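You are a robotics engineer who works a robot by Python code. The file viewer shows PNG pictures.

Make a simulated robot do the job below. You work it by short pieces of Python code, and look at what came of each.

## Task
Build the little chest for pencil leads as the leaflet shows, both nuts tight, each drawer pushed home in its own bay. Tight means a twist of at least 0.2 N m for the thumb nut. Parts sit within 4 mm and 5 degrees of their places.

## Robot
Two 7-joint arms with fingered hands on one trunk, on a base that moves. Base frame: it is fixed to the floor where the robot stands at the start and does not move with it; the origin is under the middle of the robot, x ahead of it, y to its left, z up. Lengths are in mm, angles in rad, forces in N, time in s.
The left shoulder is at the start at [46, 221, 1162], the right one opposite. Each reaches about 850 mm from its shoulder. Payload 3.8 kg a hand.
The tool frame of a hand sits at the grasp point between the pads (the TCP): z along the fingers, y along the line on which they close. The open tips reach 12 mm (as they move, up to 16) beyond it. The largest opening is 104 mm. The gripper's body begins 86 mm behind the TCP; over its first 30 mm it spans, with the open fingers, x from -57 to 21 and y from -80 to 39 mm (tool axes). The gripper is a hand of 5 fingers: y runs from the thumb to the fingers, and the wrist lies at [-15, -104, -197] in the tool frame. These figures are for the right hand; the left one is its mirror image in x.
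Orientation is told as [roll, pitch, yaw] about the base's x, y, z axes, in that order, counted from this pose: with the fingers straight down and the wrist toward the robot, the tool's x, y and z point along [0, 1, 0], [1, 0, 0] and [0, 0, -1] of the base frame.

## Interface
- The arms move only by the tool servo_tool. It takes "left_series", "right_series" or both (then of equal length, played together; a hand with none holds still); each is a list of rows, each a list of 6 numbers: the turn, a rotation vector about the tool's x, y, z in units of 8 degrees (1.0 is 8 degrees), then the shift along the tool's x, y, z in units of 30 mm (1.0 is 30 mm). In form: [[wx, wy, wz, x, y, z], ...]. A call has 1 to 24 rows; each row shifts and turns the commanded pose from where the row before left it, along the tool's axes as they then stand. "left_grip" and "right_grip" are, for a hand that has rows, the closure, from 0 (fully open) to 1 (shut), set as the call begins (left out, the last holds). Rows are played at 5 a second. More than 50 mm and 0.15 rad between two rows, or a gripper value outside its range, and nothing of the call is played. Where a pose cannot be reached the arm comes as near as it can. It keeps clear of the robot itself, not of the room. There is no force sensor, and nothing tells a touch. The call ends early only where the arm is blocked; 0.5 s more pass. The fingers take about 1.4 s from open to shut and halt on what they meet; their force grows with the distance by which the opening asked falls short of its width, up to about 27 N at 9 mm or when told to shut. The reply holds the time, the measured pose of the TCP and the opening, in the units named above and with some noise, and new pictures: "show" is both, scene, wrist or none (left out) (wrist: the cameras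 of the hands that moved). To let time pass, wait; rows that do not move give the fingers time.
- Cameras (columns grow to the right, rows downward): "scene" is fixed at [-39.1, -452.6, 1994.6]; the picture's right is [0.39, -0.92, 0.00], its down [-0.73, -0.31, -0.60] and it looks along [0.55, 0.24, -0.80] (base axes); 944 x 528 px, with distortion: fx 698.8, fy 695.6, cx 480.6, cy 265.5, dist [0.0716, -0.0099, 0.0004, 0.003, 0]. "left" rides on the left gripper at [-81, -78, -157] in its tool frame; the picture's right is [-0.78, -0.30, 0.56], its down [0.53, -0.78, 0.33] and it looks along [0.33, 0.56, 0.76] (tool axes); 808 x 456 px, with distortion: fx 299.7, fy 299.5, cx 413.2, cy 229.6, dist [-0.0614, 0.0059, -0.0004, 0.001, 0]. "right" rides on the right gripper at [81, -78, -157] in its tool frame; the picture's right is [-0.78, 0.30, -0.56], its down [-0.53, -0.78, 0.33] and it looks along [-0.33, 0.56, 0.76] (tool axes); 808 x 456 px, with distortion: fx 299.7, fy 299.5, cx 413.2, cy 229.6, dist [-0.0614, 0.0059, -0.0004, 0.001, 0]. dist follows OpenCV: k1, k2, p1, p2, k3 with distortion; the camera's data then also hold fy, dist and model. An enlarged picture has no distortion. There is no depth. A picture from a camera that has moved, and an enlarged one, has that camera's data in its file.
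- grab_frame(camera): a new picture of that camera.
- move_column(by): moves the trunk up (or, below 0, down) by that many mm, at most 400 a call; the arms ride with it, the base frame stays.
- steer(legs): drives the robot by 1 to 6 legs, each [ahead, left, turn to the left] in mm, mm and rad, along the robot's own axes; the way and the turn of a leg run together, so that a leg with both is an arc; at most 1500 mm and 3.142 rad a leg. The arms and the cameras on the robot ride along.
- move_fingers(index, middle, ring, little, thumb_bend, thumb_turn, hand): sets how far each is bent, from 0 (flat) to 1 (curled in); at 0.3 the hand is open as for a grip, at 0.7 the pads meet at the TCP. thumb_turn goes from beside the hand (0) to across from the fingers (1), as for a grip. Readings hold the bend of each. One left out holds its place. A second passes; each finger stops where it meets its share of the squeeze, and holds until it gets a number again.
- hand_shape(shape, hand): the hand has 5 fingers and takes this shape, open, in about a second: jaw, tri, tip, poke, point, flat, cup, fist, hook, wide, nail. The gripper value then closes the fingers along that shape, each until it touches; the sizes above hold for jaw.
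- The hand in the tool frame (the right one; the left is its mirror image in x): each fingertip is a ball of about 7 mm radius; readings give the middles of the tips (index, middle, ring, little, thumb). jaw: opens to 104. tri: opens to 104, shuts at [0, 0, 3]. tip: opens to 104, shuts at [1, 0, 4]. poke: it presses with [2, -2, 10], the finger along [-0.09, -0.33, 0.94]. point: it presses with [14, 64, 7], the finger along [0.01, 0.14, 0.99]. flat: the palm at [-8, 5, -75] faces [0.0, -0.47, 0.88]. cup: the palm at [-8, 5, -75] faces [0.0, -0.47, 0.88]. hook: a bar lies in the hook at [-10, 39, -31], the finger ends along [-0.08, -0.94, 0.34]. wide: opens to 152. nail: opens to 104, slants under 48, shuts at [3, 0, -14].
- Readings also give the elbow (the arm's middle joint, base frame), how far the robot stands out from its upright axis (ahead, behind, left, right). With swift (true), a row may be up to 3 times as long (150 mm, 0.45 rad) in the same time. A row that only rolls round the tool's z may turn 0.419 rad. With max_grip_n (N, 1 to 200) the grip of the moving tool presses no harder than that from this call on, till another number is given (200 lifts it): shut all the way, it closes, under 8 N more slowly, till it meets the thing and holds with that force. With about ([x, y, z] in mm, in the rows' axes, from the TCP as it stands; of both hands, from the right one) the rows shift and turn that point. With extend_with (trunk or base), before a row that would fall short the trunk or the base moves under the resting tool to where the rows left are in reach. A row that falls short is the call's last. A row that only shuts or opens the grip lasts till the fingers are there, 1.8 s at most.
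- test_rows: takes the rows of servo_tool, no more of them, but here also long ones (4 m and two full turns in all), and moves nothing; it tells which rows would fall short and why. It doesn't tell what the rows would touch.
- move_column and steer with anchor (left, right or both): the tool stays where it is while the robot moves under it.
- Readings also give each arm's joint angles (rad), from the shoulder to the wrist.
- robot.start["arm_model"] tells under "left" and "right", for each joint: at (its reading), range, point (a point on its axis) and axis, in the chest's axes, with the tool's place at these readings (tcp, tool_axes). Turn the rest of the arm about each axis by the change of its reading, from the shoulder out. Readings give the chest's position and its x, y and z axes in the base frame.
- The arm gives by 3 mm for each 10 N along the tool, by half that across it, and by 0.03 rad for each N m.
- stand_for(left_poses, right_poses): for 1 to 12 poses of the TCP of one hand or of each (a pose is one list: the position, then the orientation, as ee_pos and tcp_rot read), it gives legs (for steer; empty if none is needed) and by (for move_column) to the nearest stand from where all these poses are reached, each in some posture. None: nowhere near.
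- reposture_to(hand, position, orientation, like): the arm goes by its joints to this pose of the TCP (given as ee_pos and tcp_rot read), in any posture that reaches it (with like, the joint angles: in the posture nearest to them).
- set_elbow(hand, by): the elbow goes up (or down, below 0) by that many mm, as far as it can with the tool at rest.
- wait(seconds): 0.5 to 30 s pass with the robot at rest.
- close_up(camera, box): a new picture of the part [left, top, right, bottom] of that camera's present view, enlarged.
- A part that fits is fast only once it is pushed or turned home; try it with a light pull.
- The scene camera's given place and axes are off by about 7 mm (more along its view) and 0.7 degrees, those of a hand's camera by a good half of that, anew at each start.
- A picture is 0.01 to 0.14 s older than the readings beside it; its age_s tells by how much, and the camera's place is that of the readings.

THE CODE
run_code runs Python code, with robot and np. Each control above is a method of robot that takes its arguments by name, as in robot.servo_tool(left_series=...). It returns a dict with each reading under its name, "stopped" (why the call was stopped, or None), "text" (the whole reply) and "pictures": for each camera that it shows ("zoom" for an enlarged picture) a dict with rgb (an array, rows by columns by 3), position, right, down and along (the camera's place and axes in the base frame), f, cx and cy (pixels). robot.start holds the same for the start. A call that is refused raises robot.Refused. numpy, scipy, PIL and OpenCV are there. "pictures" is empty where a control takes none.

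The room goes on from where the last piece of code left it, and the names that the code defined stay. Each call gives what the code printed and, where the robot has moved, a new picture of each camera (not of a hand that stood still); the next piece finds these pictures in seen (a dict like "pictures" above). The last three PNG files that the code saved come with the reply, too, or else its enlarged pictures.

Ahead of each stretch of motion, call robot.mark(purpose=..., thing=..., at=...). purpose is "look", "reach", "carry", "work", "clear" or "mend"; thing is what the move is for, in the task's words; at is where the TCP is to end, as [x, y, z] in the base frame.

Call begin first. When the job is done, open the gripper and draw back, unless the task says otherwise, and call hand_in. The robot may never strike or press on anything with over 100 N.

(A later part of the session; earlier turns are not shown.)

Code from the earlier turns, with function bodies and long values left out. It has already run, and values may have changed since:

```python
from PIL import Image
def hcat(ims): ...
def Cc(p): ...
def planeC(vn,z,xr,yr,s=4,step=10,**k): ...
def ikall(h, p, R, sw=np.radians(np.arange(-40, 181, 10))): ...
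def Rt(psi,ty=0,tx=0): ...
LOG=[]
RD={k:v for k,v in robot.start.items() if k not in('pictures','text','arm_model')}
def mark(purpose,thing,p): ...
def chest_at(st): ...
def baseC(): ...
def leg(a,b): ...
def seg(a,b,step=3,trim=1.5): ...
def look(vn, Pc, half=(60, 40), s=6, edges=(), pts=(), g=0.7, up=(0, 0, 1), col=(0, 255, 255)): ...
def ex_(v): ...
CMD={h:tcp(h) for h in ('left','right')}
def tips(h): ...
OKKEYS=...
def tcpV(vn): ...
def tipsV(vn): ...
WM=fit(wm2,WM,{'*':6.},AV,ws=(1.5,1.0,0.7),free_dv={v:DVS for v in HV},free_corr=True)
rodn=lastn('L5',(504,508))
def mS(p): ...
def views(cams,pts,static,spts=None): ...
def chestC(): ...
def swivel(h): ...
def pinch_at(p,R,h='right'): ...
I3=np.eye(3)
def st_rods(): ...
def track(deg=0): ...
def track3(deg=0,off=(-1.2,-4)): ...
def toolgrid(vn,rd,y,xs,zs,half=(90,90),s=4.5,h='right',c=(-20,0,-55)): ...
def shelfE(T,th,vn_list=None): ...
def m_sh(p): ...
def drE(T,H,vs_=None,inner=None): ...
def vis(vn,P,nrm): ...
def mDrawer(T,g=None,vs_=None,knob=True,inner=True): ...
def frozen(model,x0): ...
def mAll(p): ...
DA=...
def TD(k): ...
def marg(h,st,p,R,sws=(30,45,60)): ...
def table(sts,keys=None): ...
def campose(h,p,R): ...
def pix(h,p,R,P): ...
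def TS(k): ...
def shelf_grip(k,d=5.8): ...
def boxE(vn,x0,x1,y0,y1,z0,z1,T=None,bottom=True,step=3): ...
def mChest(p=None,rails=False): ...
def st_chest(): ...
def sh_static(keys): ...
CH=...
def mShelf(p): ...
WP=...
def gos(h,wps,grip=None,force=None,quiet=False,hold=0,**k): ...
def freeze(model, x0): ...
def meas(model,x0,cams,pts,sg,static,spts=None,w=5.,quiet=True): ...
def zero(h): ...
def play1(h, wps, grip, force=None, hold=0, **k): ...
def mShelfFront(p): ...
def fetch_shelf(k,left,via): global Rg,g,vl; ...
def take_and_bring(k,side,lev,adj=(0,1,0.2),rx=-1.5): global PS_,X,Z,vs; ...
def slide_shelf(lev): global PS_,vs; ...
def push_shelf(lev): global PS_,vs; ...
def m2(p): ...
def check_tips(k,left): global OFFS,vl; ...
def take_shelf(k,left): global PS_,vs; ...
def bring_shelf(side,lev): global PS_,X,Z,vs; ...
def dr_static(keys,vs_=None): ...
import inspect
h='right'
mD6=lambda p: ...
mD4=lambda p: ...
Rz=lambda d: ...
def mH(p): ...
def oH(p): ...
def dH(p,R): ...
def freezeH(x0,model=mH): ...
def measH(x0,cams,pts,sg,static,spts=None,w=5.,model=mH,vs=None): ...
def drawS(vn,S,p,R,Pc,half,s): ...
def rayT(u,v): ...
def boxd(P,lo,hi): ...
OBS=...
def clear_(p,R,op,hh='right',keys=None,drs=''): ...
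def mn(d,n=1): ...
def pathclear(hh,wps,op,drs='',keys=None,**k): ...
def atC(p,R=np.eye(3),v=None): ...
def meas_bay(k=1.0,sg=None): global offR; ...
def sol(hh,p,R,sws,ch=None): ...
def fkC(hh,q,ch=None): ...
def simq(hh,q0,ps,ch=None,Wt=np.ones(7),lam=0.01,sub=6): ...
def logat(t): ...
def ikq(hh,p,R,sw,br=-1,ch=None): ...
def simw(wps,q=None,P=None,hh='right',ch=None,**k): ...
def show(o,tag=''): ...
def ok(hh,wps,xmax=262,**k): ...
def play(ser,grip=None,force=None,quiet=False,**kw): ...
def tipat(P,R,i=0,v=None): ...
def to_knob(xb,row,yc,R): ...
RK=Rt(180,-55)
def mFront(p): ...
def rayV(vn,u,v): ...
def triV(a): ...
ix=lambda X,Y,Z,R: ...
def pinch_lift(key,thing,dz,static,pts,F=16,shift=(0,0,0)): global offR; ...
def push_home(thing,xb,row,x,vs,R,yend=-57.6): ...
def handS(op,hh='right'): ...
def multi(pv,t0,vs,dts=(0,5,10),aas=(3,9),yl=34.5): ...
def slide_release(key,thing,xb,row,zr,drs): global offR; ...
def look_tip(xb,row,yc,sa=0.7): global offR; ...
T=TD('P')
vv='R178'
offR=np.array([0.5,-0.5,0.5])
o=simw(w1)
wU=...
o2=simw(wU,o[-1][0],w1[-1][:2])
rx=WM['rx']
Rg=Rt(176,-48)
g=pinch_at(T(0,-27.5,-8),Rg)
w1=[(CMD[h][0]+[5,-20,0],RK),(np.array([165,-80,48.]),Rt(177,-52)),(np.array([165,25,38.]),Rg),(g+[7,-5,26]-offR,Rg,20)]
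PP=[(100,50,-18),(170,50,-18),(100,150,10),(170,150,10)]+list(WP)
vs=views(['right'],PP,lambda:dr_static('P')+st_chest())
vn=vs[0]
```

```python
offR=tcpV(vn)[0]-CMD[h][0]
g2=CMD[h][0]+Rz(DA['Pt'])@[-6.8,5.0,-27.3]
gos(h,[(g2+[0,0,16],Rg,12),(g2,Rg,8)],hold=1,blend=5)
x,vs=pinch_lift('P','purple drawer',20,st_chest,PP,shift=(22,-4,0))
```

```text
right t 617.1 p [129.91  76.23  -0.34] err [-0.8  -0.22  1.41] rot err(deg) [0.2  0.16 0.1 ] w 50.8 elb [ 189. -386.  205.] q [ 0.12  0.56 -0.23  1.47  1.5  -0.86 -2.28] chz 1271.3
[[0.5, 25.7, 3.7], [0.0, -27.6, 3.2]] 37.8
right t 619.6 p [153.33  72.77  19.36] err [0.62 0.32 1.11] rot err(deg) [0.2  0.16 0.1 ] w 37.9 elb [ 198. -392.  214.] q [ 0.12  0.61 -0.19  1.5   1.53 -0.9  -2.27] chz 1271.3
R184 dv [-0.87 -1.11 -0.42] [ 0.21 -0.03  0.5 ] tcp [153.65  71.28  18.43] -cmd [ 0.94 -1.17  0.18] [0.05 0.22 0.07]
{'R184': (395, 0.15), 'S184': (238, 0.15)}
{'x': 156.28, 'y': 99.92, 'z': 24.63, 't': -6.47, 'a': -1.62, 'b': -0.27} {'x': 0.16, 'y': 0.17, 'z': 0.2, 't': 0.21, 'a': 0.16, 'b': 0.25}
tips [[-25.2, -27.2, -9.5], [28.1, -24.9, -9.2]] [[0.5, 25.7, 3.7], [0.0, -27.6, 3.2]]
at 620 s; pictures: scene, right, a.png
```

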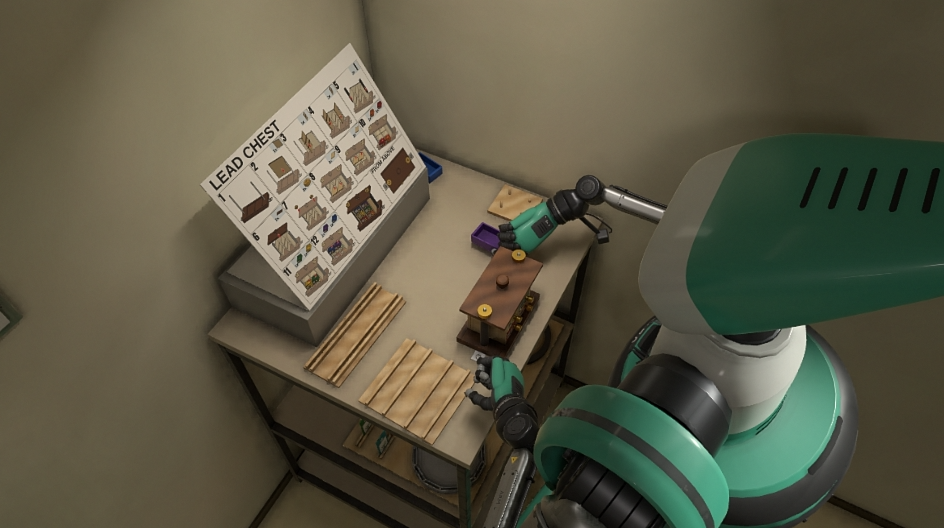

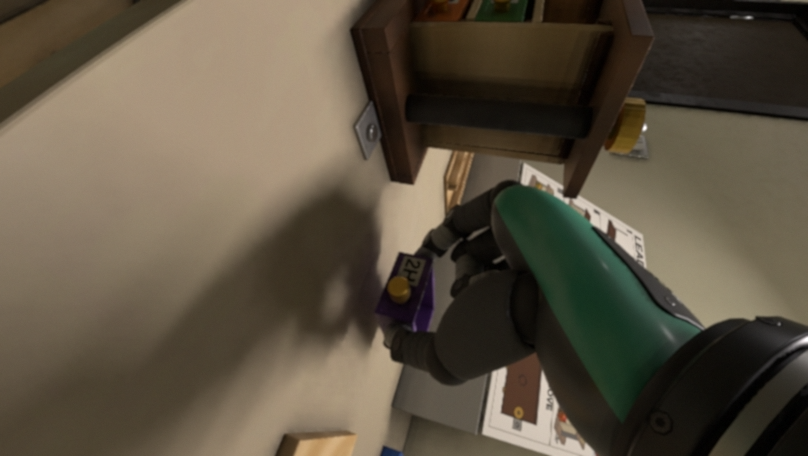

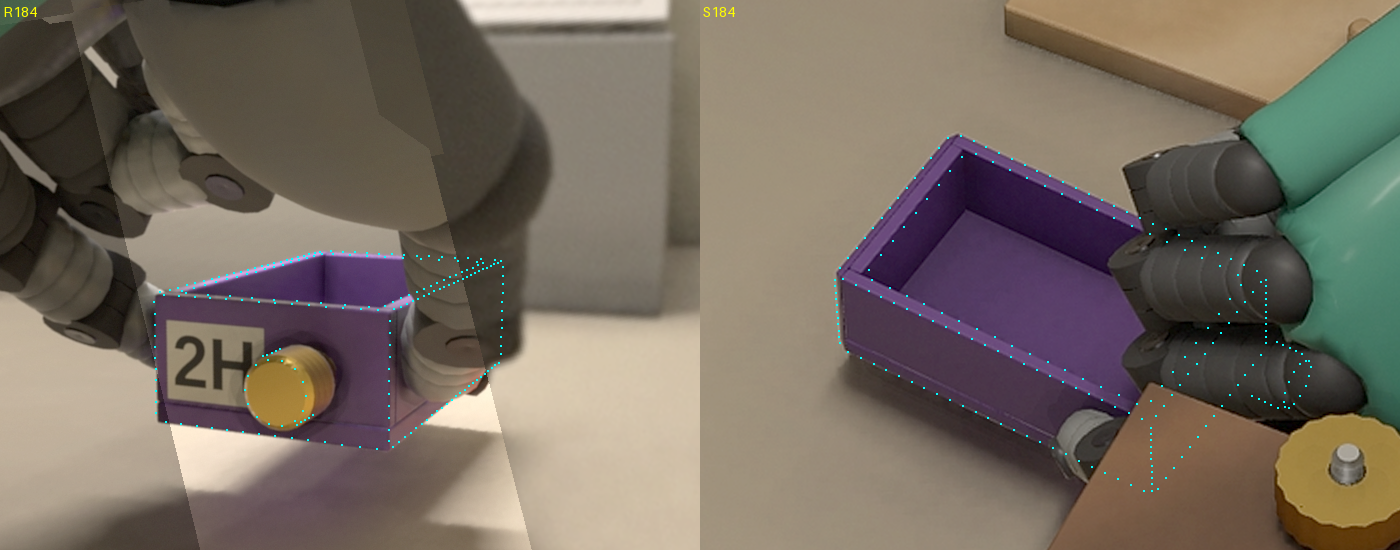

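```python
wps=[atC((168,40,45),Rz(-6)),atC((162,-88,78),Rz(-4)),atC((62,-102,87),Rz(-1)),atC((27,-95,87.6),I3),atC((25.7,-82,87.6),I3,14)]
print(pathclear(h,wps,40,'')); show(simw(wps+[atC((25.7,-22,88))]))
mark('carry','purple drawer',wps[-1][0]+[0,58,0])
gos(h,wps,hold=3)
x,vs=meas_bay(sg=dict(x=2,y=2,z=2.5,t=2,a=3,b=2))
pts=[(xx,-36,zz) for xx in (-46,-6.2,5.8,45.6) for zz in (89,64.2)]
hcat([look(vs[1],(0,-37,80),(45,30),11,pts=pts),look(vs[0],(-25,-37,80),(35,30),11,pts=pts)]).save('/tmp/b.png')
```

```text
10 rows; nut 29 sleeve 31 lid 31 table 31
 [-0.39  0.66 -0.07  2.19  1.3  -0.83 -2.  ] elb [ 190. -510.  230.] maxX 214 min margin 0.17 j4 min|j6| 0.77
right t 622.3 p [  23.81 -108.89   81.76] err [-1.54  0.5   1.35] rot err(deg) [-0.14  0.2  -0.07] w 37.9 elb [ 184. -567.  260.] q [-0.68  0.67  0.07  2.33  1.35 -0.77 -2.1 ] chz 1271.3
R185 dv [-0.73 -0.14  0.42] [-0.44 -1.94 -1.47] tcp [  25.98 -110.01   81.56] -cmd [ 0.63 -0.62  1.15] [-0.11  0.12 -0.19]
L185 dv [ 0.24  0.   -0.35] [-1.18  0.59 -0.23] tcp [-184.44  -39.87   51.69] -cmd [ 0.56 -1.87 -0.31] [ 0.46 -0.17  0.19]
{'R185': (615, 0.15), 'L185': (520, 0.12), 'S185': (523, 0.22)}
{'x': 25.89, 'y': -81.68, 'z': 87.18, 't': -0.78, 'a': -1.36, 'b': 0.87} {'x': 0.1, 'y': 0.11, 'z': 0.1, 't': 0.17, 'a': 0.13, 'b': 0.2}
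back bottom L [  3.99 -44.83  63.64] R [ 48.08 -45.44  62.97] back top [ 26.39 -44.59  86.3 ] front top [  25.39 -118.77   88.06]
tips [[-25.3, -27.0, -9.4], [28.4, -24.5, -9.0]] w 37.9
at 622 s; pictures: scene, right, a.png, b.png
```

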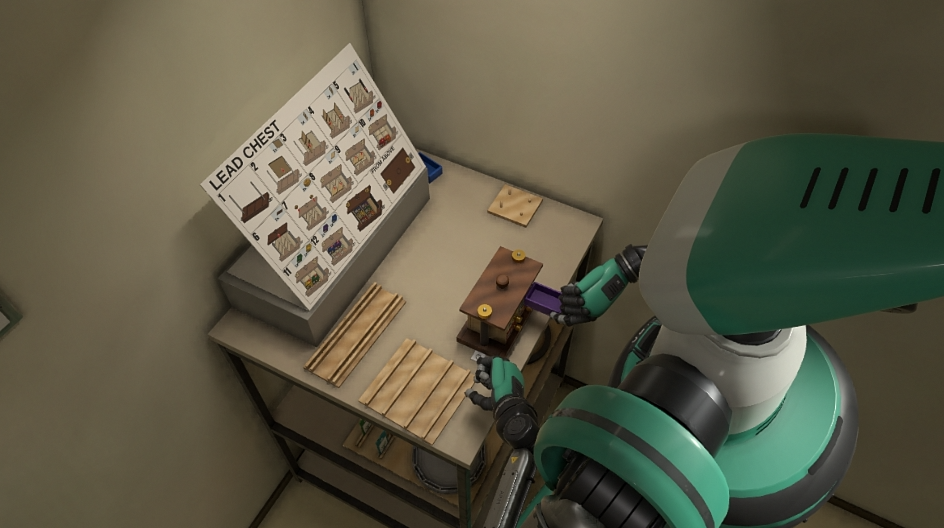

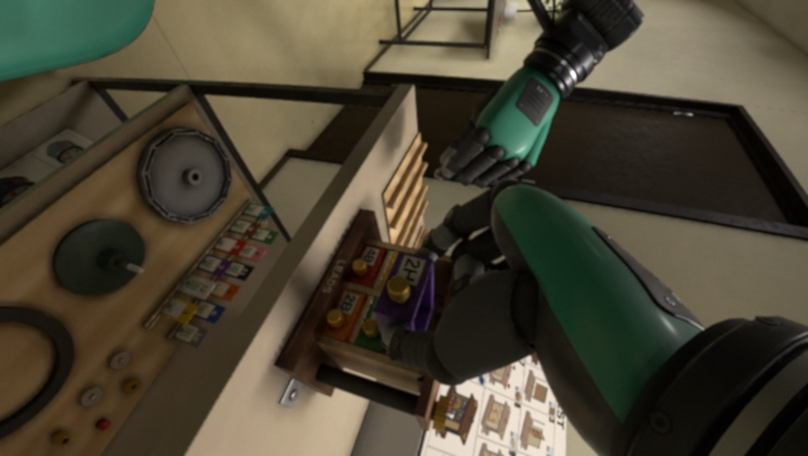

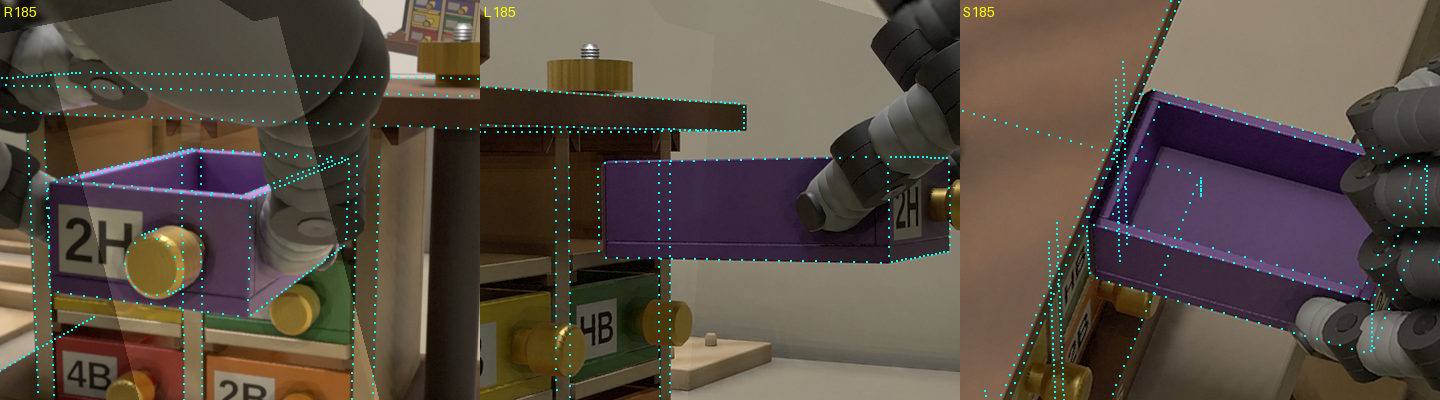

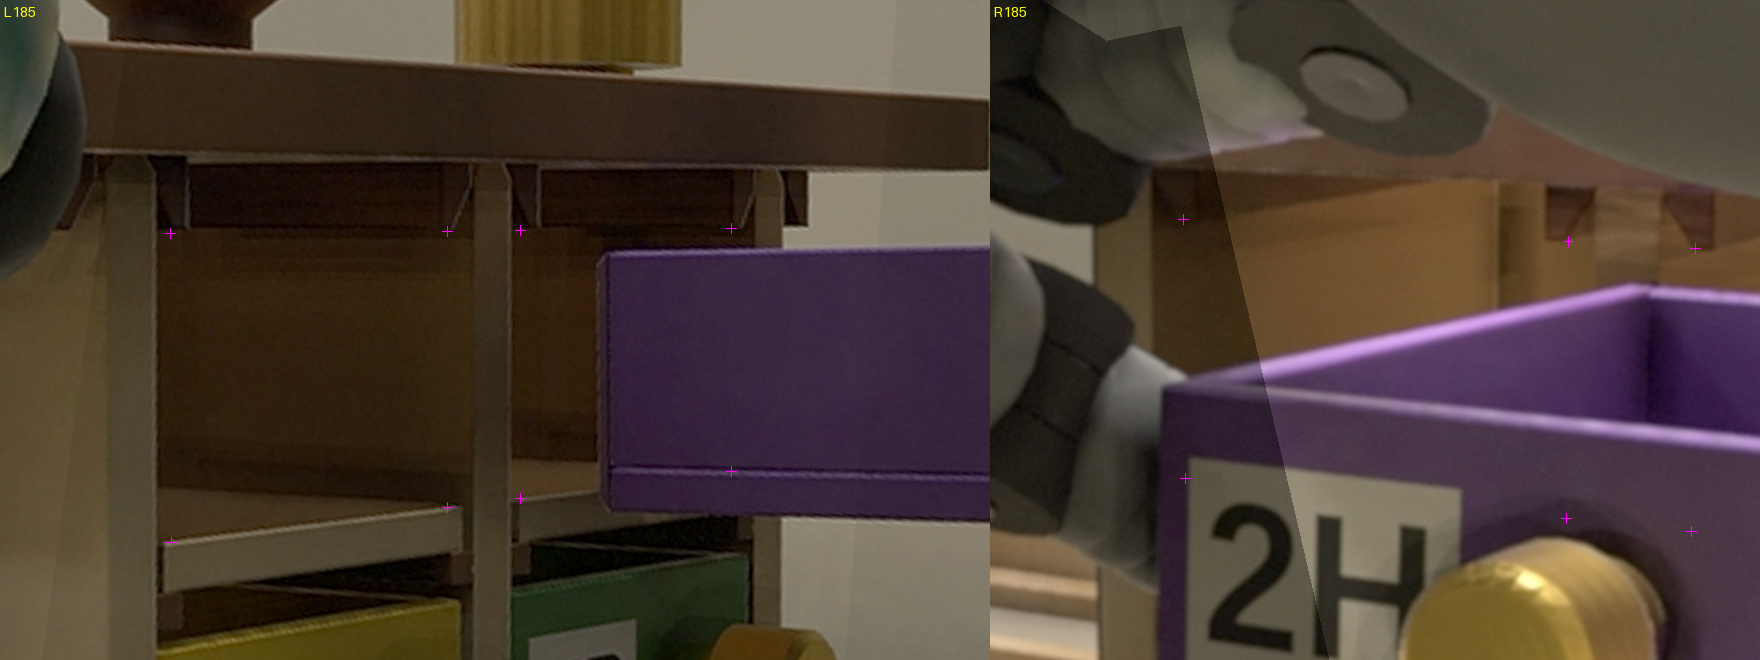

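```python
Rp=ex_(np.radians([0.2,0,0]))
wB=[atC((25.7,-78.5,88.1),Rp,3),atC((25.7,-67,88.0),Rp,4)]
gos(h,wB,hold=1,blend=1)
x,vs=meas_bay(sg=dict(x=1.5,y=3,z=2,t=2,a=2,b=2))
```

```text
right t 623.6 p [ 26.15 -94.57  81.86] err [ 0.52 -0.03  1.39] rot err(deg) [ 0.02  0.13 -0.15] w 37.9 elb [ 188. -555.  256.] q [-0.62  0.68  0.03  2.3   1.35 -0.77 -2.12] chz 1271.3
R186 dv [-2.06 -2.14  0.72] [-0.67 -0.95 -0.42] tcp [ 26.79 -96.24  82.09] -cmd [ 1.16 -1.7   1.62] [ 0.07  0.03 -0.22]
L186 dv [ 0.   -0.2  -0.27] [-0.66  0.55  0.03] tcp [-184.64  -39.85   51.69] -cmd [ 0.36 -1.85 -0.31] [ 0.47 -0.16  0.21]
{'R186': (630, 0.15), 'L186': (603, 0.13), 'S186': (496, 0.28)}
{'x': 26.26, 'y': -68.15, 'z': 88.48, 't': -0.07, 'a': 0.46, 'b': -0.31} {'x': 0.1, 'y': 0.13, 'z': 0.08, 't': 0.19, 'a': 0.12, 'b': 0.17}
back bottom L [  4.38 -30.84  65.66] R [ 48.48 -30.89  65.9 ] back top [ 26.3  -31.05  88.78] front top [  26.22 -105.25   88.18]
tips [[-25.3, -27.0, -9.2], [28.4, -24.5, -9.0]] w 37.9
at 624 s; pictures: scene, right, a.png
```

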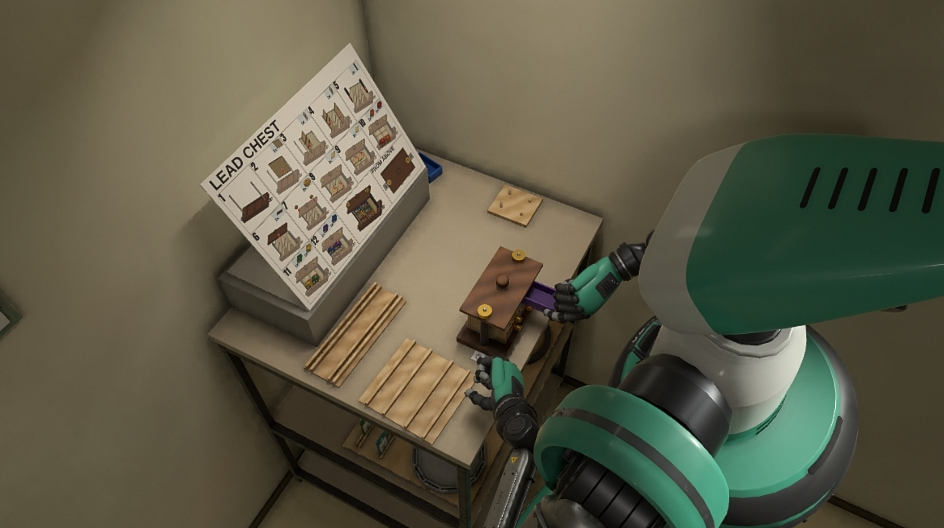

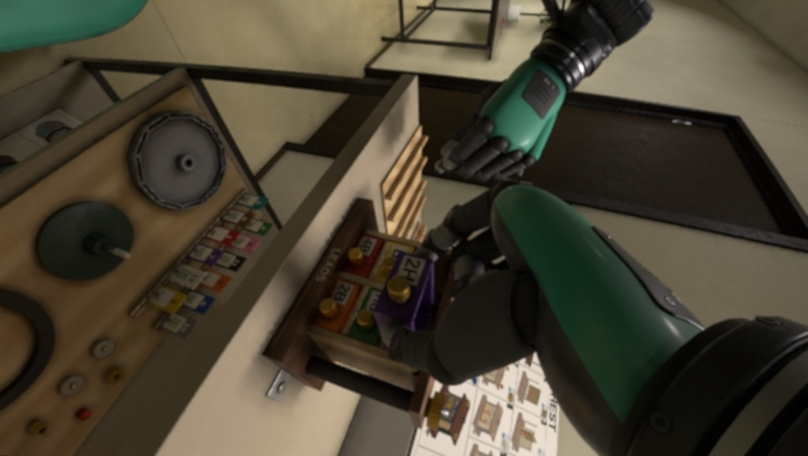

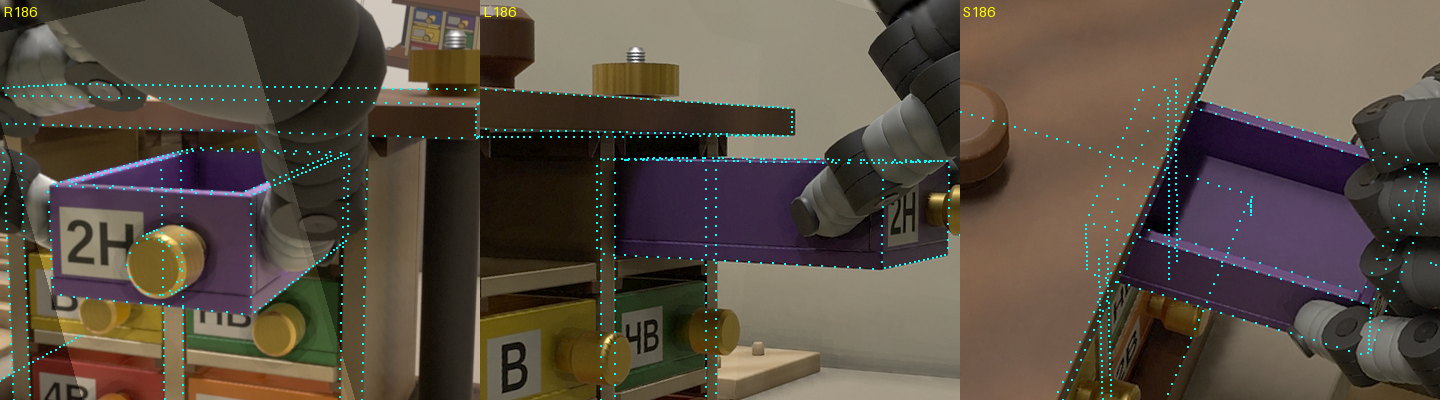

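```python
RK=Rt(181,-51); print(mn(clear_(np.array([34.7,-57,76.1])-RK@[0.5,32.3,4],RK,51),3))
x,vs=slide_release('P','purple drawer',25.7,2,87.8,'')
```

```text
body 13 lid 15 nut 42
yc -23.5 body 3 lid 5 nut 32
right t 625.1 p [ 24.42 -49.98  82.66] err [-0.65 -0.03  2.65] rot err(deg) [ 0.01  0.02 -0.05] w 37.9 elb [ 193. -513.  230.] q [-0.39  0.67 -0.08  2.19  1.3  -0.82 -2.02] chz 1271.3
4 rows; lid 16 body 18 nut 45 sleeve 47 at home: body 12 lid 16
right t 628.0 p [ 65.93 -87.49  78.06] err [ 0.11 -0.02  1.23] rot err(deg) [ 0.1   0.29 -0.14] w 51.4 elb [ 193. -554.  262.] q [-0.62  0.7   0.12  2.22  1.49 -0.78 -2.19] chz 1271.3
R187 dv [-0.89 -1.12 -1.4 ] [-0.95 -0.46 -0.59] tcp [ 66.37 -87.81  77.77] -cmd [ 0.54 -0.35  0.94] [ 0.08  0.08 -0.17]
L187 dv [ 0.16 -0.12 -0.23] [-0.7   0.85 -0.01] tcp [-184.67  -39.97   51.75] -cmd [ 0.33 -1.97 -0.25] [ 0.49 -0.14  0.21]
{'R187': (472, 0.14), 'L187': (505, 0.14)}
{'x': 24.82, 'y': -22.28, 'z': 86.99, 't': -0.09, 'a': -0.51, 'b': -0.0} {'x': 0.35, 'y': 0.21, 'z': 0.33, 't': 0.38, 'a': 0.46, 'b': 0.25}
knob end [ 33.74 -74.59  76.16] front Y -59.48 index [ 34.14 -84.84  75.82]
at 628 s; pictures: scene, right, a.png
```

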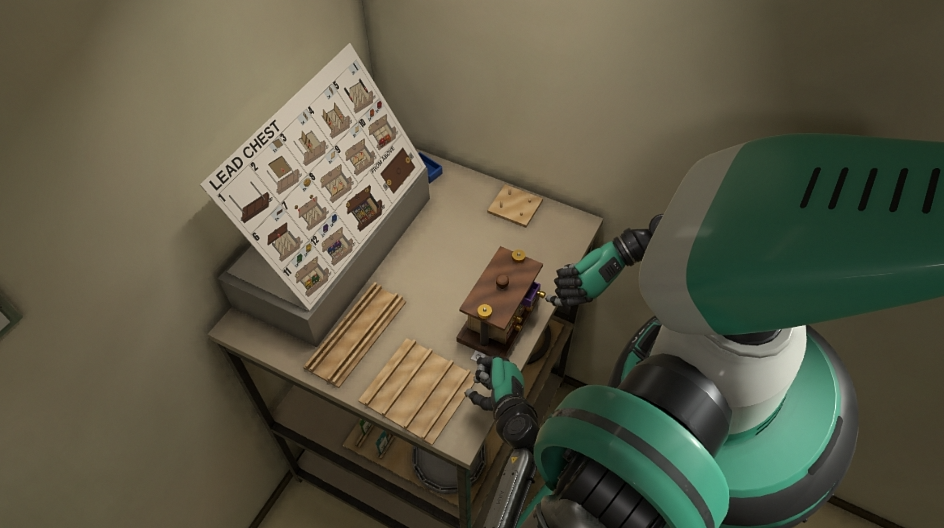

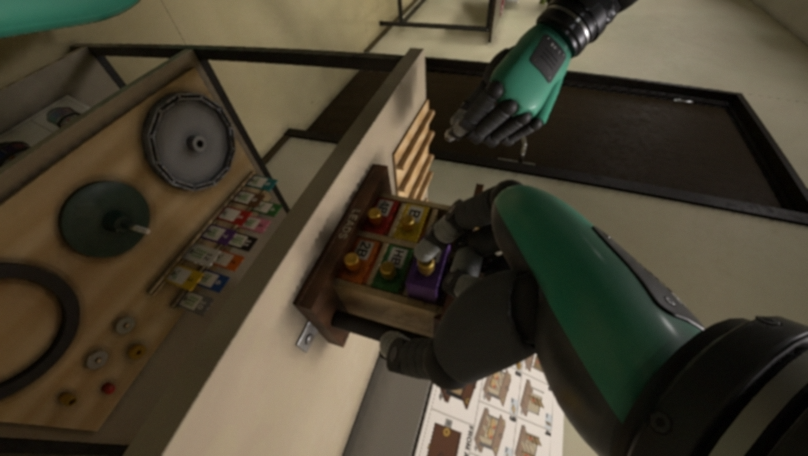

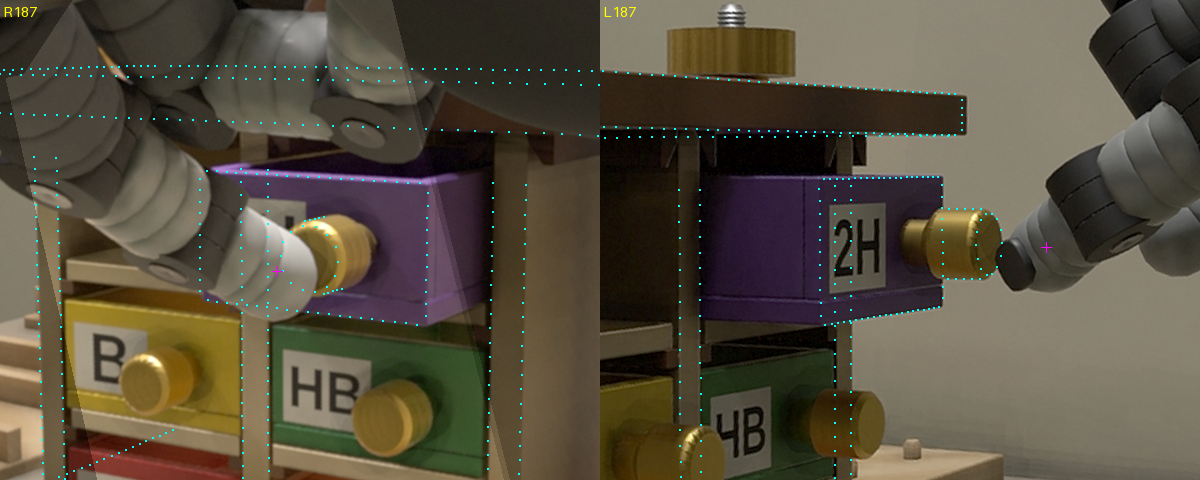

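```python
x=dict(x); x['z']+=1.0
x,vs=push_home('purple drawer',25.5,2,x,vs,RK,yend=-56.3)
```

```text
right t 629.5 p [ 65.44 -60.75  79.76] err [ 0.02 -1.82  1.9 ] rot err(deg) [-0.12  0.17  0.09] w 51.3 elb [ 202. -527.  249.] q [-0.49  0.72  0.04  2.17  1.46 -0.79 -2.13] chz 1271.3
R188 dv [-0.17 -1.52 -0.23] [-0.25 -0.96 -1.36] tcp [ 65.84 -61.5   78.65] -cmd [ 0.42 -2.57  0.79] [-0.08  0.13  0.1 ]
L188 dv [ 0.14 -0.31 -0.18] [-0.66  0.8   0.06] tcp [-184.55  -40.44   51.98] -cmd [ 0.45 -2.44 -0.02] [ 0.51 -0.15  0.21]
{'R188': (500, 0.14), 'L188': (501, 0.14)}
{'x': 26.81, 'y': -2.95, 'z': 88.18, 't': 0.47, 'a': 0.24, 'b': 0.17} {'x': 0.32, 'y': 0.24, 'z': 0.34, 't': 0.41, 'a': 0.5, 'b': 0.25}
knob end [ 36.2  -55.03  76.63] front Y -40.0 index [ 33.51 -58.52  76.37]
at 630 s; pictures: scene, right, a.png
```

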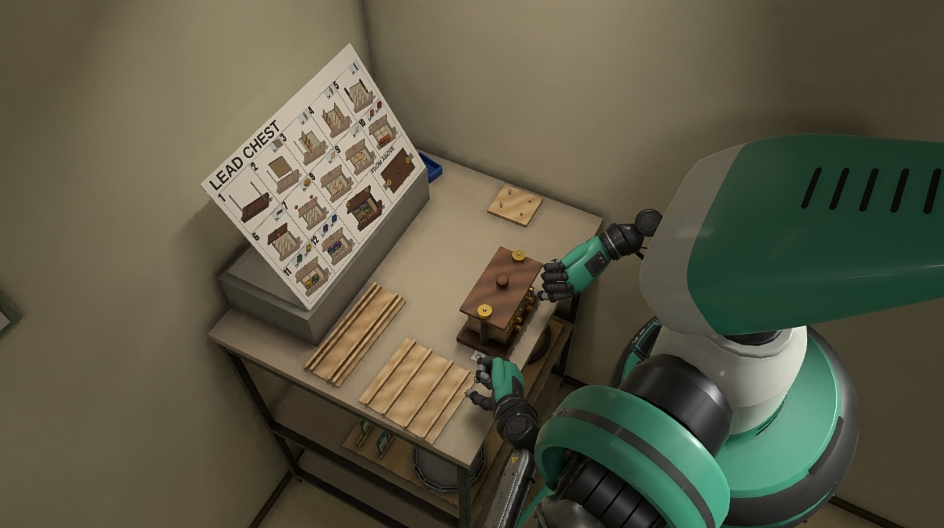

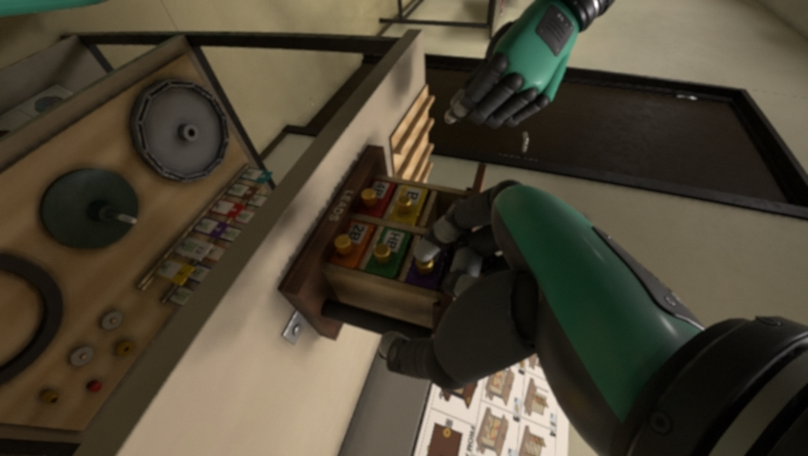

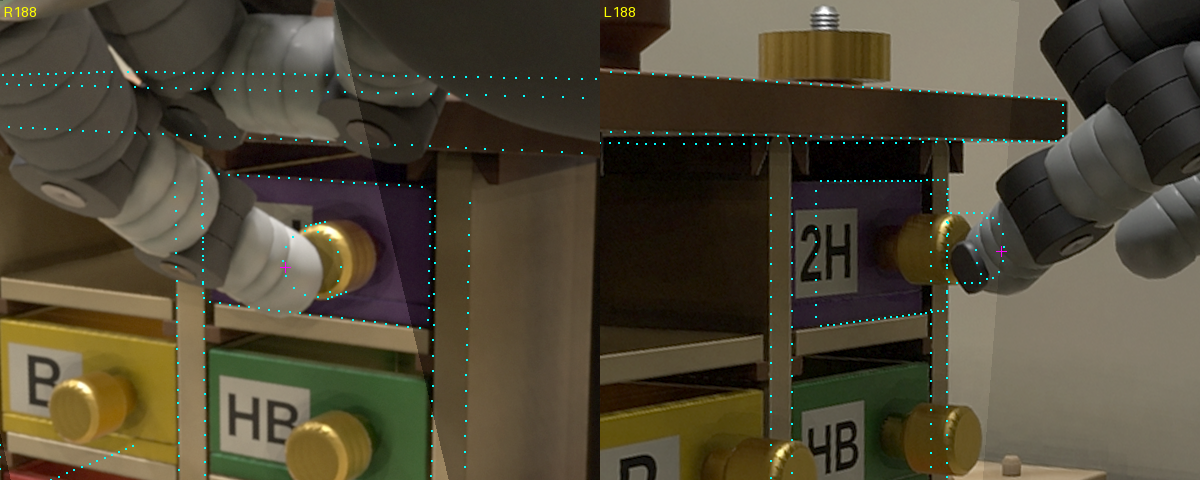

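```python
x,_=measH(dict(x=25.6,y=2,z=87.8,t=0,a=0,b=0),None,None,dict(x=0.5,y=1,z=0.7,t=0.5,a=0.5,b=0.3),st_chest,vs=vs,model=mFront,w=3)
p,R=oH(x); hcat([look(v,p+[0,-40,-10],(50,40),6,edges=mFront(x)) for v in vs]).save('/tmp/a.png')
DA.update(Px=25.6,Py=x['y'],Pt=0)
vsS=views(['scene'],None,st_chest,spts=[(200,250,0),(354,250,0),(200,450,0),(354,450,0),(200,300,200)])
look(vsS[0],(285,340,10),(110,90),4.5,edges=mDrawer(TD('B'))).save('/tmp/b.png')
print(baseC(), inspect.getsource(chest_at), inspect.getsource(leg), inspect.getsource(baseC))
```

```text
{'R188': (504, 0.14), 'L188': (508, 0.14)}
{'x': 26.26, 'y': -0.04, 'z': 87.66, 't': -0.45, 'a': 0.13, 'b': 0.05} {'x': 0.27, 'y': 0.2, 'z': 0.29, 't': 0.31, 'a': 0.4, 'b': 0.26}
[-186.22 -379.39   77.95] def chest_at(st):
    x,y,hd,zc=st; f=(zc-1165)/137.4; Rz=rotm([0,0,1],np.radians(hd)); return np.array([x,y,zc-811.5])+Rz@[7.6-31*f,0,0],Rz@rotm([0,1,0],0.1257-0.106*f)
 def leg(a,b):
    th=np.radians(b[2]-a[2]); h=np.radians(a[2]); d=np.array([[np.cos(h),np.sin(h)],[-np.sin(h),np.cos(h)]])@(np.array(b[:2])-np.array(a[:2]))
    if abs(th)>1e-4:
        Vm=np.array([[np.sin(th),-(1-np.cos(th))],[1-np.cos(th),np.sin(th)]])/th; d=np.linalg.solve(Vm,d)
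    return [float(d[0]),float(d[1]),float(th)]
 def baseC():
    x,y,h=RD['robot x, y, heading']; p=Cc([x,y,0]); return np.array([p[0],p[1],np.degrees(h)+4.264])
at 630 s; pictures: a.png, b.png
```

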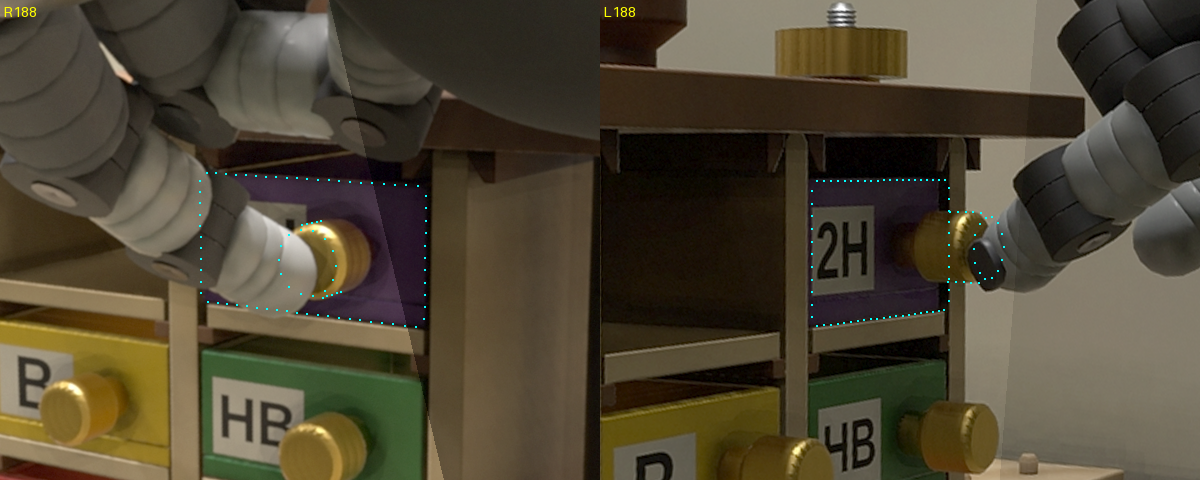

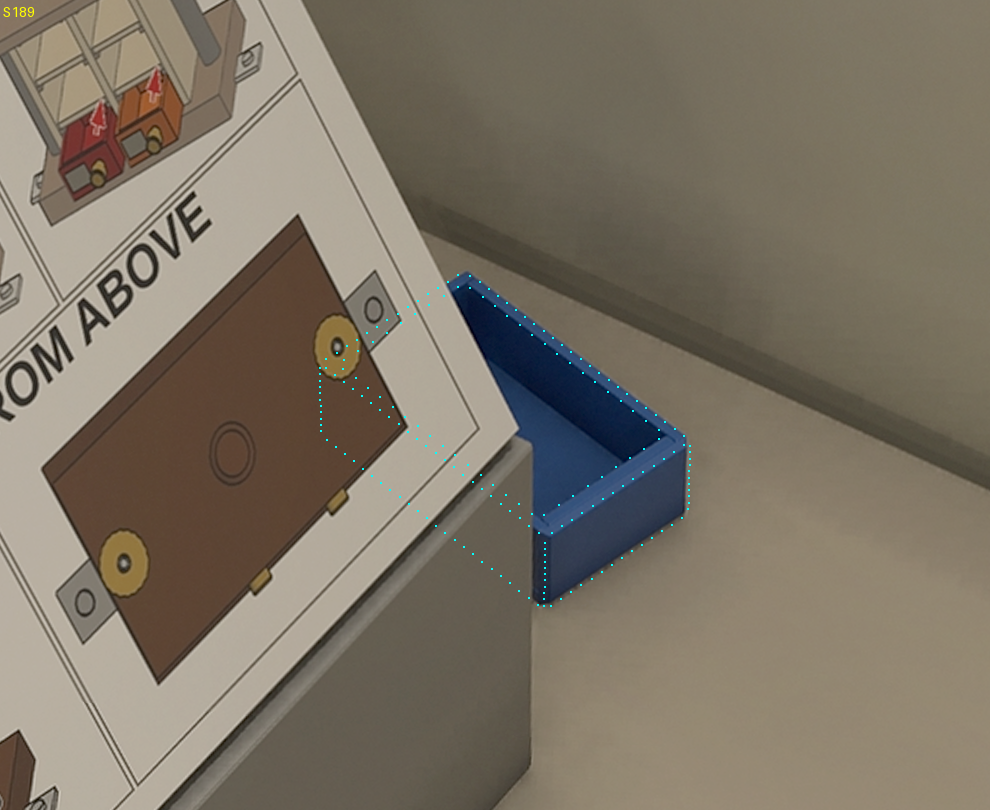

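```python
T=TD('B'); c0,Rc0=chestC(); print(c0,chest_at((-186.2,-379.4,77.95,1271.3))[0])
def chest_st(st):
    b=baseC(); Q=Rz(st[2]-b[2]); c,Rc=chestC()
    return np.r_[st[:2],0]+Q@(c-np.r_[b[:2],0]),Q@Rc
for ty,tx in ((0,0),(-10,0),(-10,-8),(-15,-8)):
    RB=Rt(76.15,ty,tx); gB=pinch_at(T(0,34.5,-7.5),RB)
    print(ty,tx,mn(clear_(gB,RB,16),4))
    for st in [(-186,-379,78),(-186,-379,95),(-186,-379,100),(-186,-379,105),(-160,-360,92),(-140,-355,90),(-110,-350,95)]:
        c,Rc=chest_st(st); o=[(m_,s,c+Rc@e,q) for m_,s,q,e in ikall(h,Rc.T@(gB-c),Rc.T@RB,np.radians([20,40])) if q[5]<0]
        print('    ',st,['m%.2f j4 %.2f X%d'%(m_,q[3],e[0]) for m_,s,e,q in o if m_>-0.2])
```

```text
[-194.94 -399.59  454.06] [-189.62 -395.42  459.8 ]
0 0 table 7 wall 8 stand 51 pegs 127
     (-186, -379, 78) []
     (-186, -379, 95) []
     (-186, -379, 100) []
     (-186, -379, 105) []
     (-160, -360, 92) []
     (-140, -355, 90) []
     (-110, -350, 95) ['m0.70 j4 0.74 X201', 'm0.70 j4 0.74 X227']
-10 0 table 7 wall 21 stand 35 pegs 128
     (-186, -379, 78) []
     (-186, -379, 95) []
     (-186, -379, 100) []
     (-186, -379, 105) ['m0.43 j4 0.47 X130', 'm0.43 j4 0.47 X142']
     (-160, -360, 92) []
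     (-140, -355, 90) []
     (-110, -350, 95) ['m0.72 j4 0.75 X188', 'm0.72 j4 0.75 X214']
-10 -8 table 5 wall 23 stand 36 pegs 121
     (-186, -379, 78) []
     (-186, -379, 95) []
     (-186, -379, 100) ['m0.51 j4 0.54 X132', 'm0.51 j4 0.54 X149']
     (-186, -379, 105) ['m0.70 j4 0.73 X133', 'm0.70 j4 0.73 X158']
     (-160, -360, 92) ['m0.53 j4 0.56 X151', 'm0.53 j4 0.56 X169']
     (-140, -355, 90) ['m0.58 j4 0.62 X165', 'm0.58 j4 0.62 X185']
     (-110, -350, 95) ['m0.76 j4 0.92 X191', 'm0.89 j4 0.92 X225']
-15 -8 table 5 wall 27 stand 28 pegs 122
     (-186, -379, 78) []
     (-186, -379, 95) []
     (-186, -379, 100) ['m0.53 j4 0.56 X126', 'm0.53 j4 0.56 X144']
     (-186, -379, 105) ['m0.71 j4 0.75 X127', 'm0.71 j4 0.75 X153']
     (-160, -360, 92) ['m0.53 j4 0.56 X145', 'm0.53 j4 0.56 X162']
     (-140, -355, 90) ['m0.58 j4 0.61 X158', 'm0.58 j4 0.61 X178']
     (-110, -350, 95) ['m0.74 j4 0.92 X185', 'm0.88 j4 0.92 X219']
at 630 s; pictures: none, as the robot has not moved
```

```python
seen_=[]
for r in LOG:
    if 'robot x, y, heading' in r:
        x_,y_,h_=r['robot x, y, heading']; s=np.r_[Cc([x_,y_,0])[:2],np.degrees(h_)+4.264].round()
        if not seen_ or np.abs(s-seen_[-1]).max()>4: seen_.append(s); print(r['t'],s,r['chest position'][2],r['stands out'], r['text'].split('\n')[-1][:150] if r['text'].split('\n')[-1].split(':')[0] not in OKKEYS else '')
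r=robot.grab_frame(camera='scene'); z=robot.close_up(camera='scene',box=[520,230,900,528]); Image.fromarray(z['pictures']['zoom']['rgb']).save('/tmp/a.png')
```

```text
2.2 [-685.  151.    4.] 1302.5 [657.0, 316.0, 308.0, 562.0] 
13.9 [-258. -486.   78.] 1303.0 [656.0, 365.0, 317.0, 518.0] cut short: leg 2
16.1 [-186. -379.   78.] 1302.5 [656.0, 355.0, 329.0, 518.0]
at 630 s; pictures: a.png
```

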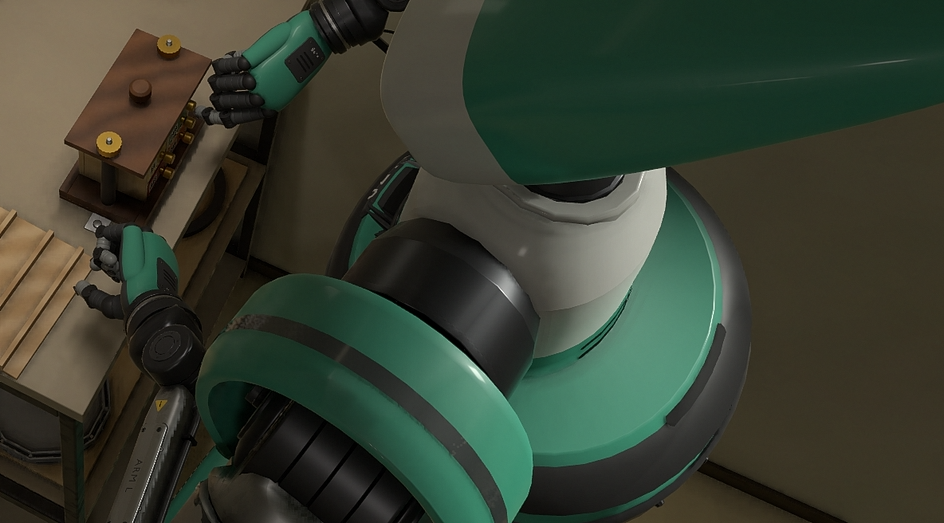

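```python
a=planeC('R168',-650,(-700,400),(-900,100),s=0.7,step=100)
b=planeC(vsS[0],-650,(-700,400),(-900,100),s=0.7,step=100)
hcat([a,b]).save('/tmp/a.png')
print(robot.start['text'][:1500])
```

```text
t: 0.0
left_ee_pos: [580.0, 138.4, 1113.6]
left_tcp_rot: [0.0, 0.002, 0.002]
left_gripper_width: 103.8
left_shape: jaw
left_bend: [0.3, 0.3, 0.3, 0.3, 0.3, 0.97]
left_fingertips: [[-5.1, 57.9, 3.1], [10.9, 59.3, 4.4], [28.0, 59.9, -0.4], [43.2, 56.4, -18.8], [0.9, -58.0, 1.7]]
left_joint angles: [1.185, 0.169, -0.332, 1.677, 0.311, -2.011, 0.382]
left_elbow: [311.2, 264.6, 1044.1]
right_ee_pos: [445.5, -269.5, 1104.9]
right_tcp_rot: [0.0, -0.001, 0.001]
right_gripper_width: 103.6
right_shape: jaw
right_bend: [0.3, 0.3, 0.3, 0.3, 0.3, 0.97]
right_fingertips: [[6.4, 58.3, 3.0], [-11.4, 59.5, 4.4], [-27.8, 59.2, 0.0], [-42.8, 56.8, -19.5], [0.4, -58.3, 2.0]]
right_joint angles: [1.084, 1.175, -0.403, 2.21, -1.915, 1.74, -2.393]
right_elbow: [162.2, -483.9, 1114.4]
trunk travel left (down, up): [-239.0, 218.0]
robot x, y, heading: [-0.4, 0.7, -0.004]
stands out: [656.0, 316.0, 324.0, 564.0]
chest position: [7.2, -0.1, 1165.1]
chest axes: [[0.9921, 0.0, -0.1254], [0.0, 1.0, 0.0001], [0.1254, -0.0001, 0.9921]]
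at 630 s; pictures: a.png
```

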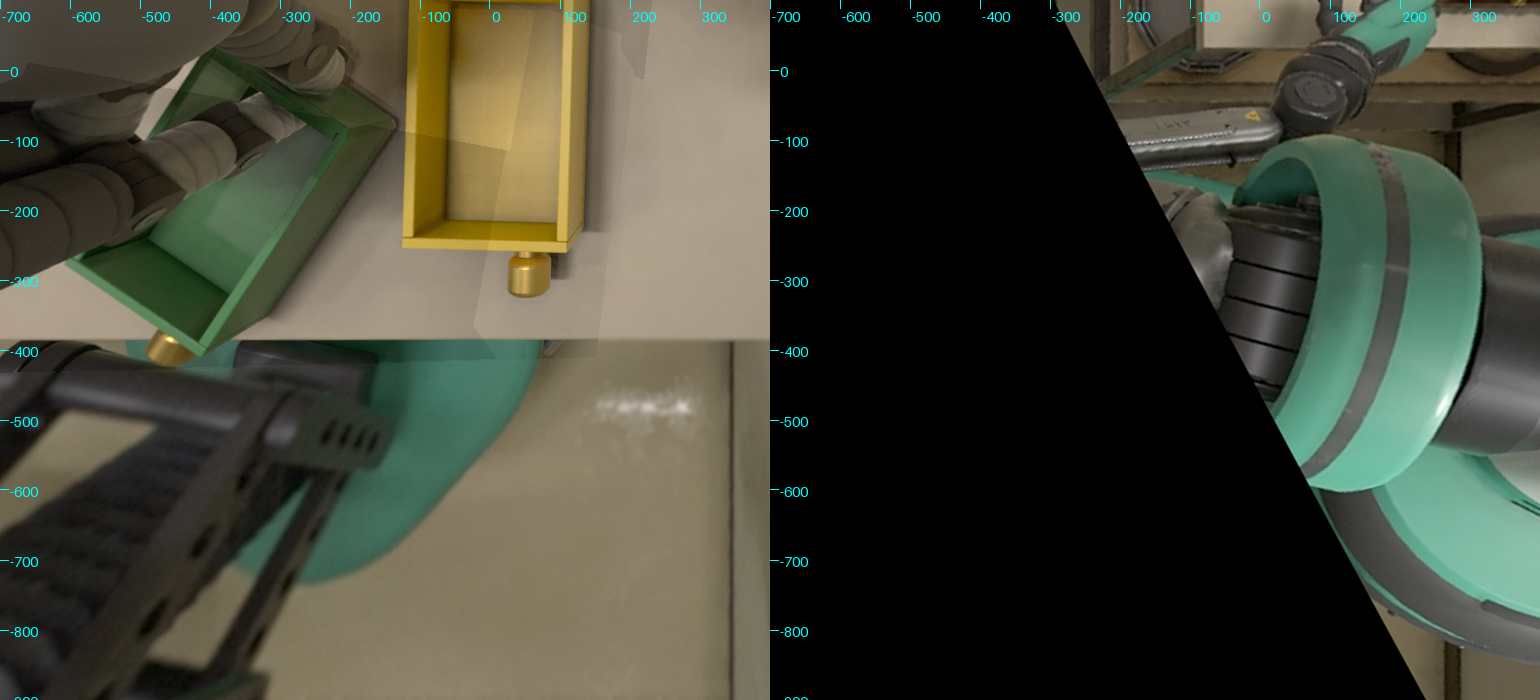

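```python
b0=baseC(); H1=103.
RB=Rt(76.15,-12,-6); gB=pinch_at(T(0,34.5,-7.5),RB); offR=np.array([0.,-0.5,0.5])
Sg=np.array([232,165,48.])
w1=[(CMD[h][0]+[5,-22,0],RK),(np.array([175,-70,80.]),Rt(165,-42)),(np.array([205,50,62.]),Rt(120,-20,-3)),(Sg,RB)]
o=simw(w1); show(o,'stage'); print(pathclear(h,w1,30,''))
def sim_turn(q,pose,Ha,Hb):
    for H_ in np.linspace(Ha,Hb,14)[1:]:
        ch=chest_st((b0[0],b0[1],H_)); p_,R_,_,_=fkC(h,q,ch); q,e=simq(h,q,[(p_,R_),pose],ch)[-1]
    return q,e,ch
for q0 in (o[-1][0],ikq(h,Sg,RB,45)):
    q,e,ch1=sim_turn(q0,(Sg,RB),b0[2],H1); print('turned',q.round(2),e.round())
    w2=[(gB+[-4,-12,36],RB),(gB+[0,0,25],RB),(gB,RB)]; o2=simw(w2,q,(Sg,RB),ch=ch1); show(o2,'blue')
    S2=(np.array([225,160,55.]),Rt(80,-12)); o3=simw([(gB+[0,0,35],RB),S2],o2[-1][0],(gB,RB),ch=ch1); show(o3,'back')
    q,e,ch0=sim_turn(o3[-1][0],S2,H1,b0[2]); print('turned back',q.round(2),e.round())
    wS=[(np.array([200,100,55.]),Rt(130,-12)),(np.array([192,40,50.]),Rt(185,-12)),(np.array([190,-3,30.]),Rt(224,-12)),(np.array([190,-4,1.]),Rt(226,-12))]
    o4=simw(wS,q,S2); show(o4,'set down')
```

```text
stage [ 0.47  0.18 -0.06  1.32 -0.03 -1.    0.01] elb [ 109. -273.  204.] maxX 220 min margin 0.32 j4 min|j6| 0.79
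17 rows; lid 25 body 27 nut 43 pegs 45
turned [-0.01  0.37  0.42  1.71  0.09 -1.08  0.08] [ 131. -272.  184.]
blue [ 0.69  0.51  0.21  0.62  0.08 -0.64 -0.05] elb [ 125. -108.  271.] maxX 136 min margin 0.58 j4 min|j6| 0.64
back [ 0.03  0.42  0.4   1.7   0.17 -1.21  0.03] elb [ 140. -259.  190.] maxX 141 min margin 0.68 j4 min|j6| 0.71
turned back [ 0.53  0.2  -0.1   1.29  0.04 -1.12 -0.05] [ 118. -260.  215.]
set down [ 0.69  0.53 -0.48  0.91  1.2  -1.89 -2.6 ] elb [ 198. -259.  264.] maxX 207 min margin 0.09 j6 min|j6| 1.11
turned [-0.19  1.06 -0.03  1.71  0.34 -0.93  0.81] [ 269. -258.  306.]
blue [ 0.71  0.7  -0.38  0.62  0.43 -0.59  0.24] elb [ 159. -111.  290.] maxX 262 min margin 0.58 j4 min|j6| 0.59
back [-0.13  1.12 -0.07  1.7   0.51 -0.98  0.71] elb [ 275. -246.  322.] maxX 275 min margin 0.68 j4 min|j6| 0.65
turned back [ 0.66  0.54 -0.59  1.29  0.35 -1.06  0.31] [ 197. -267.  257.]
set down [ 0.81  0.65 -0.83  0.91  1.51 -1.75 -2.57] elb [ 223. -258.  290.] maxX 254 min margin 0.24 j6 min|j6| 0.89
at 630 s; pictures: none, as the robot has not moved
```

```python
mark('reach','blue drawer',gB)
gos(h,w1,grip=1-18/104)
q,e,ch1=sim_turn(RD['right_joint angles'],(Sg,RB),b0[2],H1); print('turned',q.round(2),e.round(),'swivel',swivel(h))
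```

```text
right t 633.4 p [231.3  164.73  48.96] err [-0.7  -0.27  0.96] rot err(deg) [-0.25  0.32  0.18] w 17.0 elb [ 121. -271.  209.] q [ 0.48  0.21 -0.1   1.31 -0.01 -1.01  0.04] chz 1271.3
turned [-0.03  0.41  0.39  1.71  0.11 -1.07  0.13] [ 143. -275.  189.] swivel 14.0
at 633 s; pictures: scene, right
```

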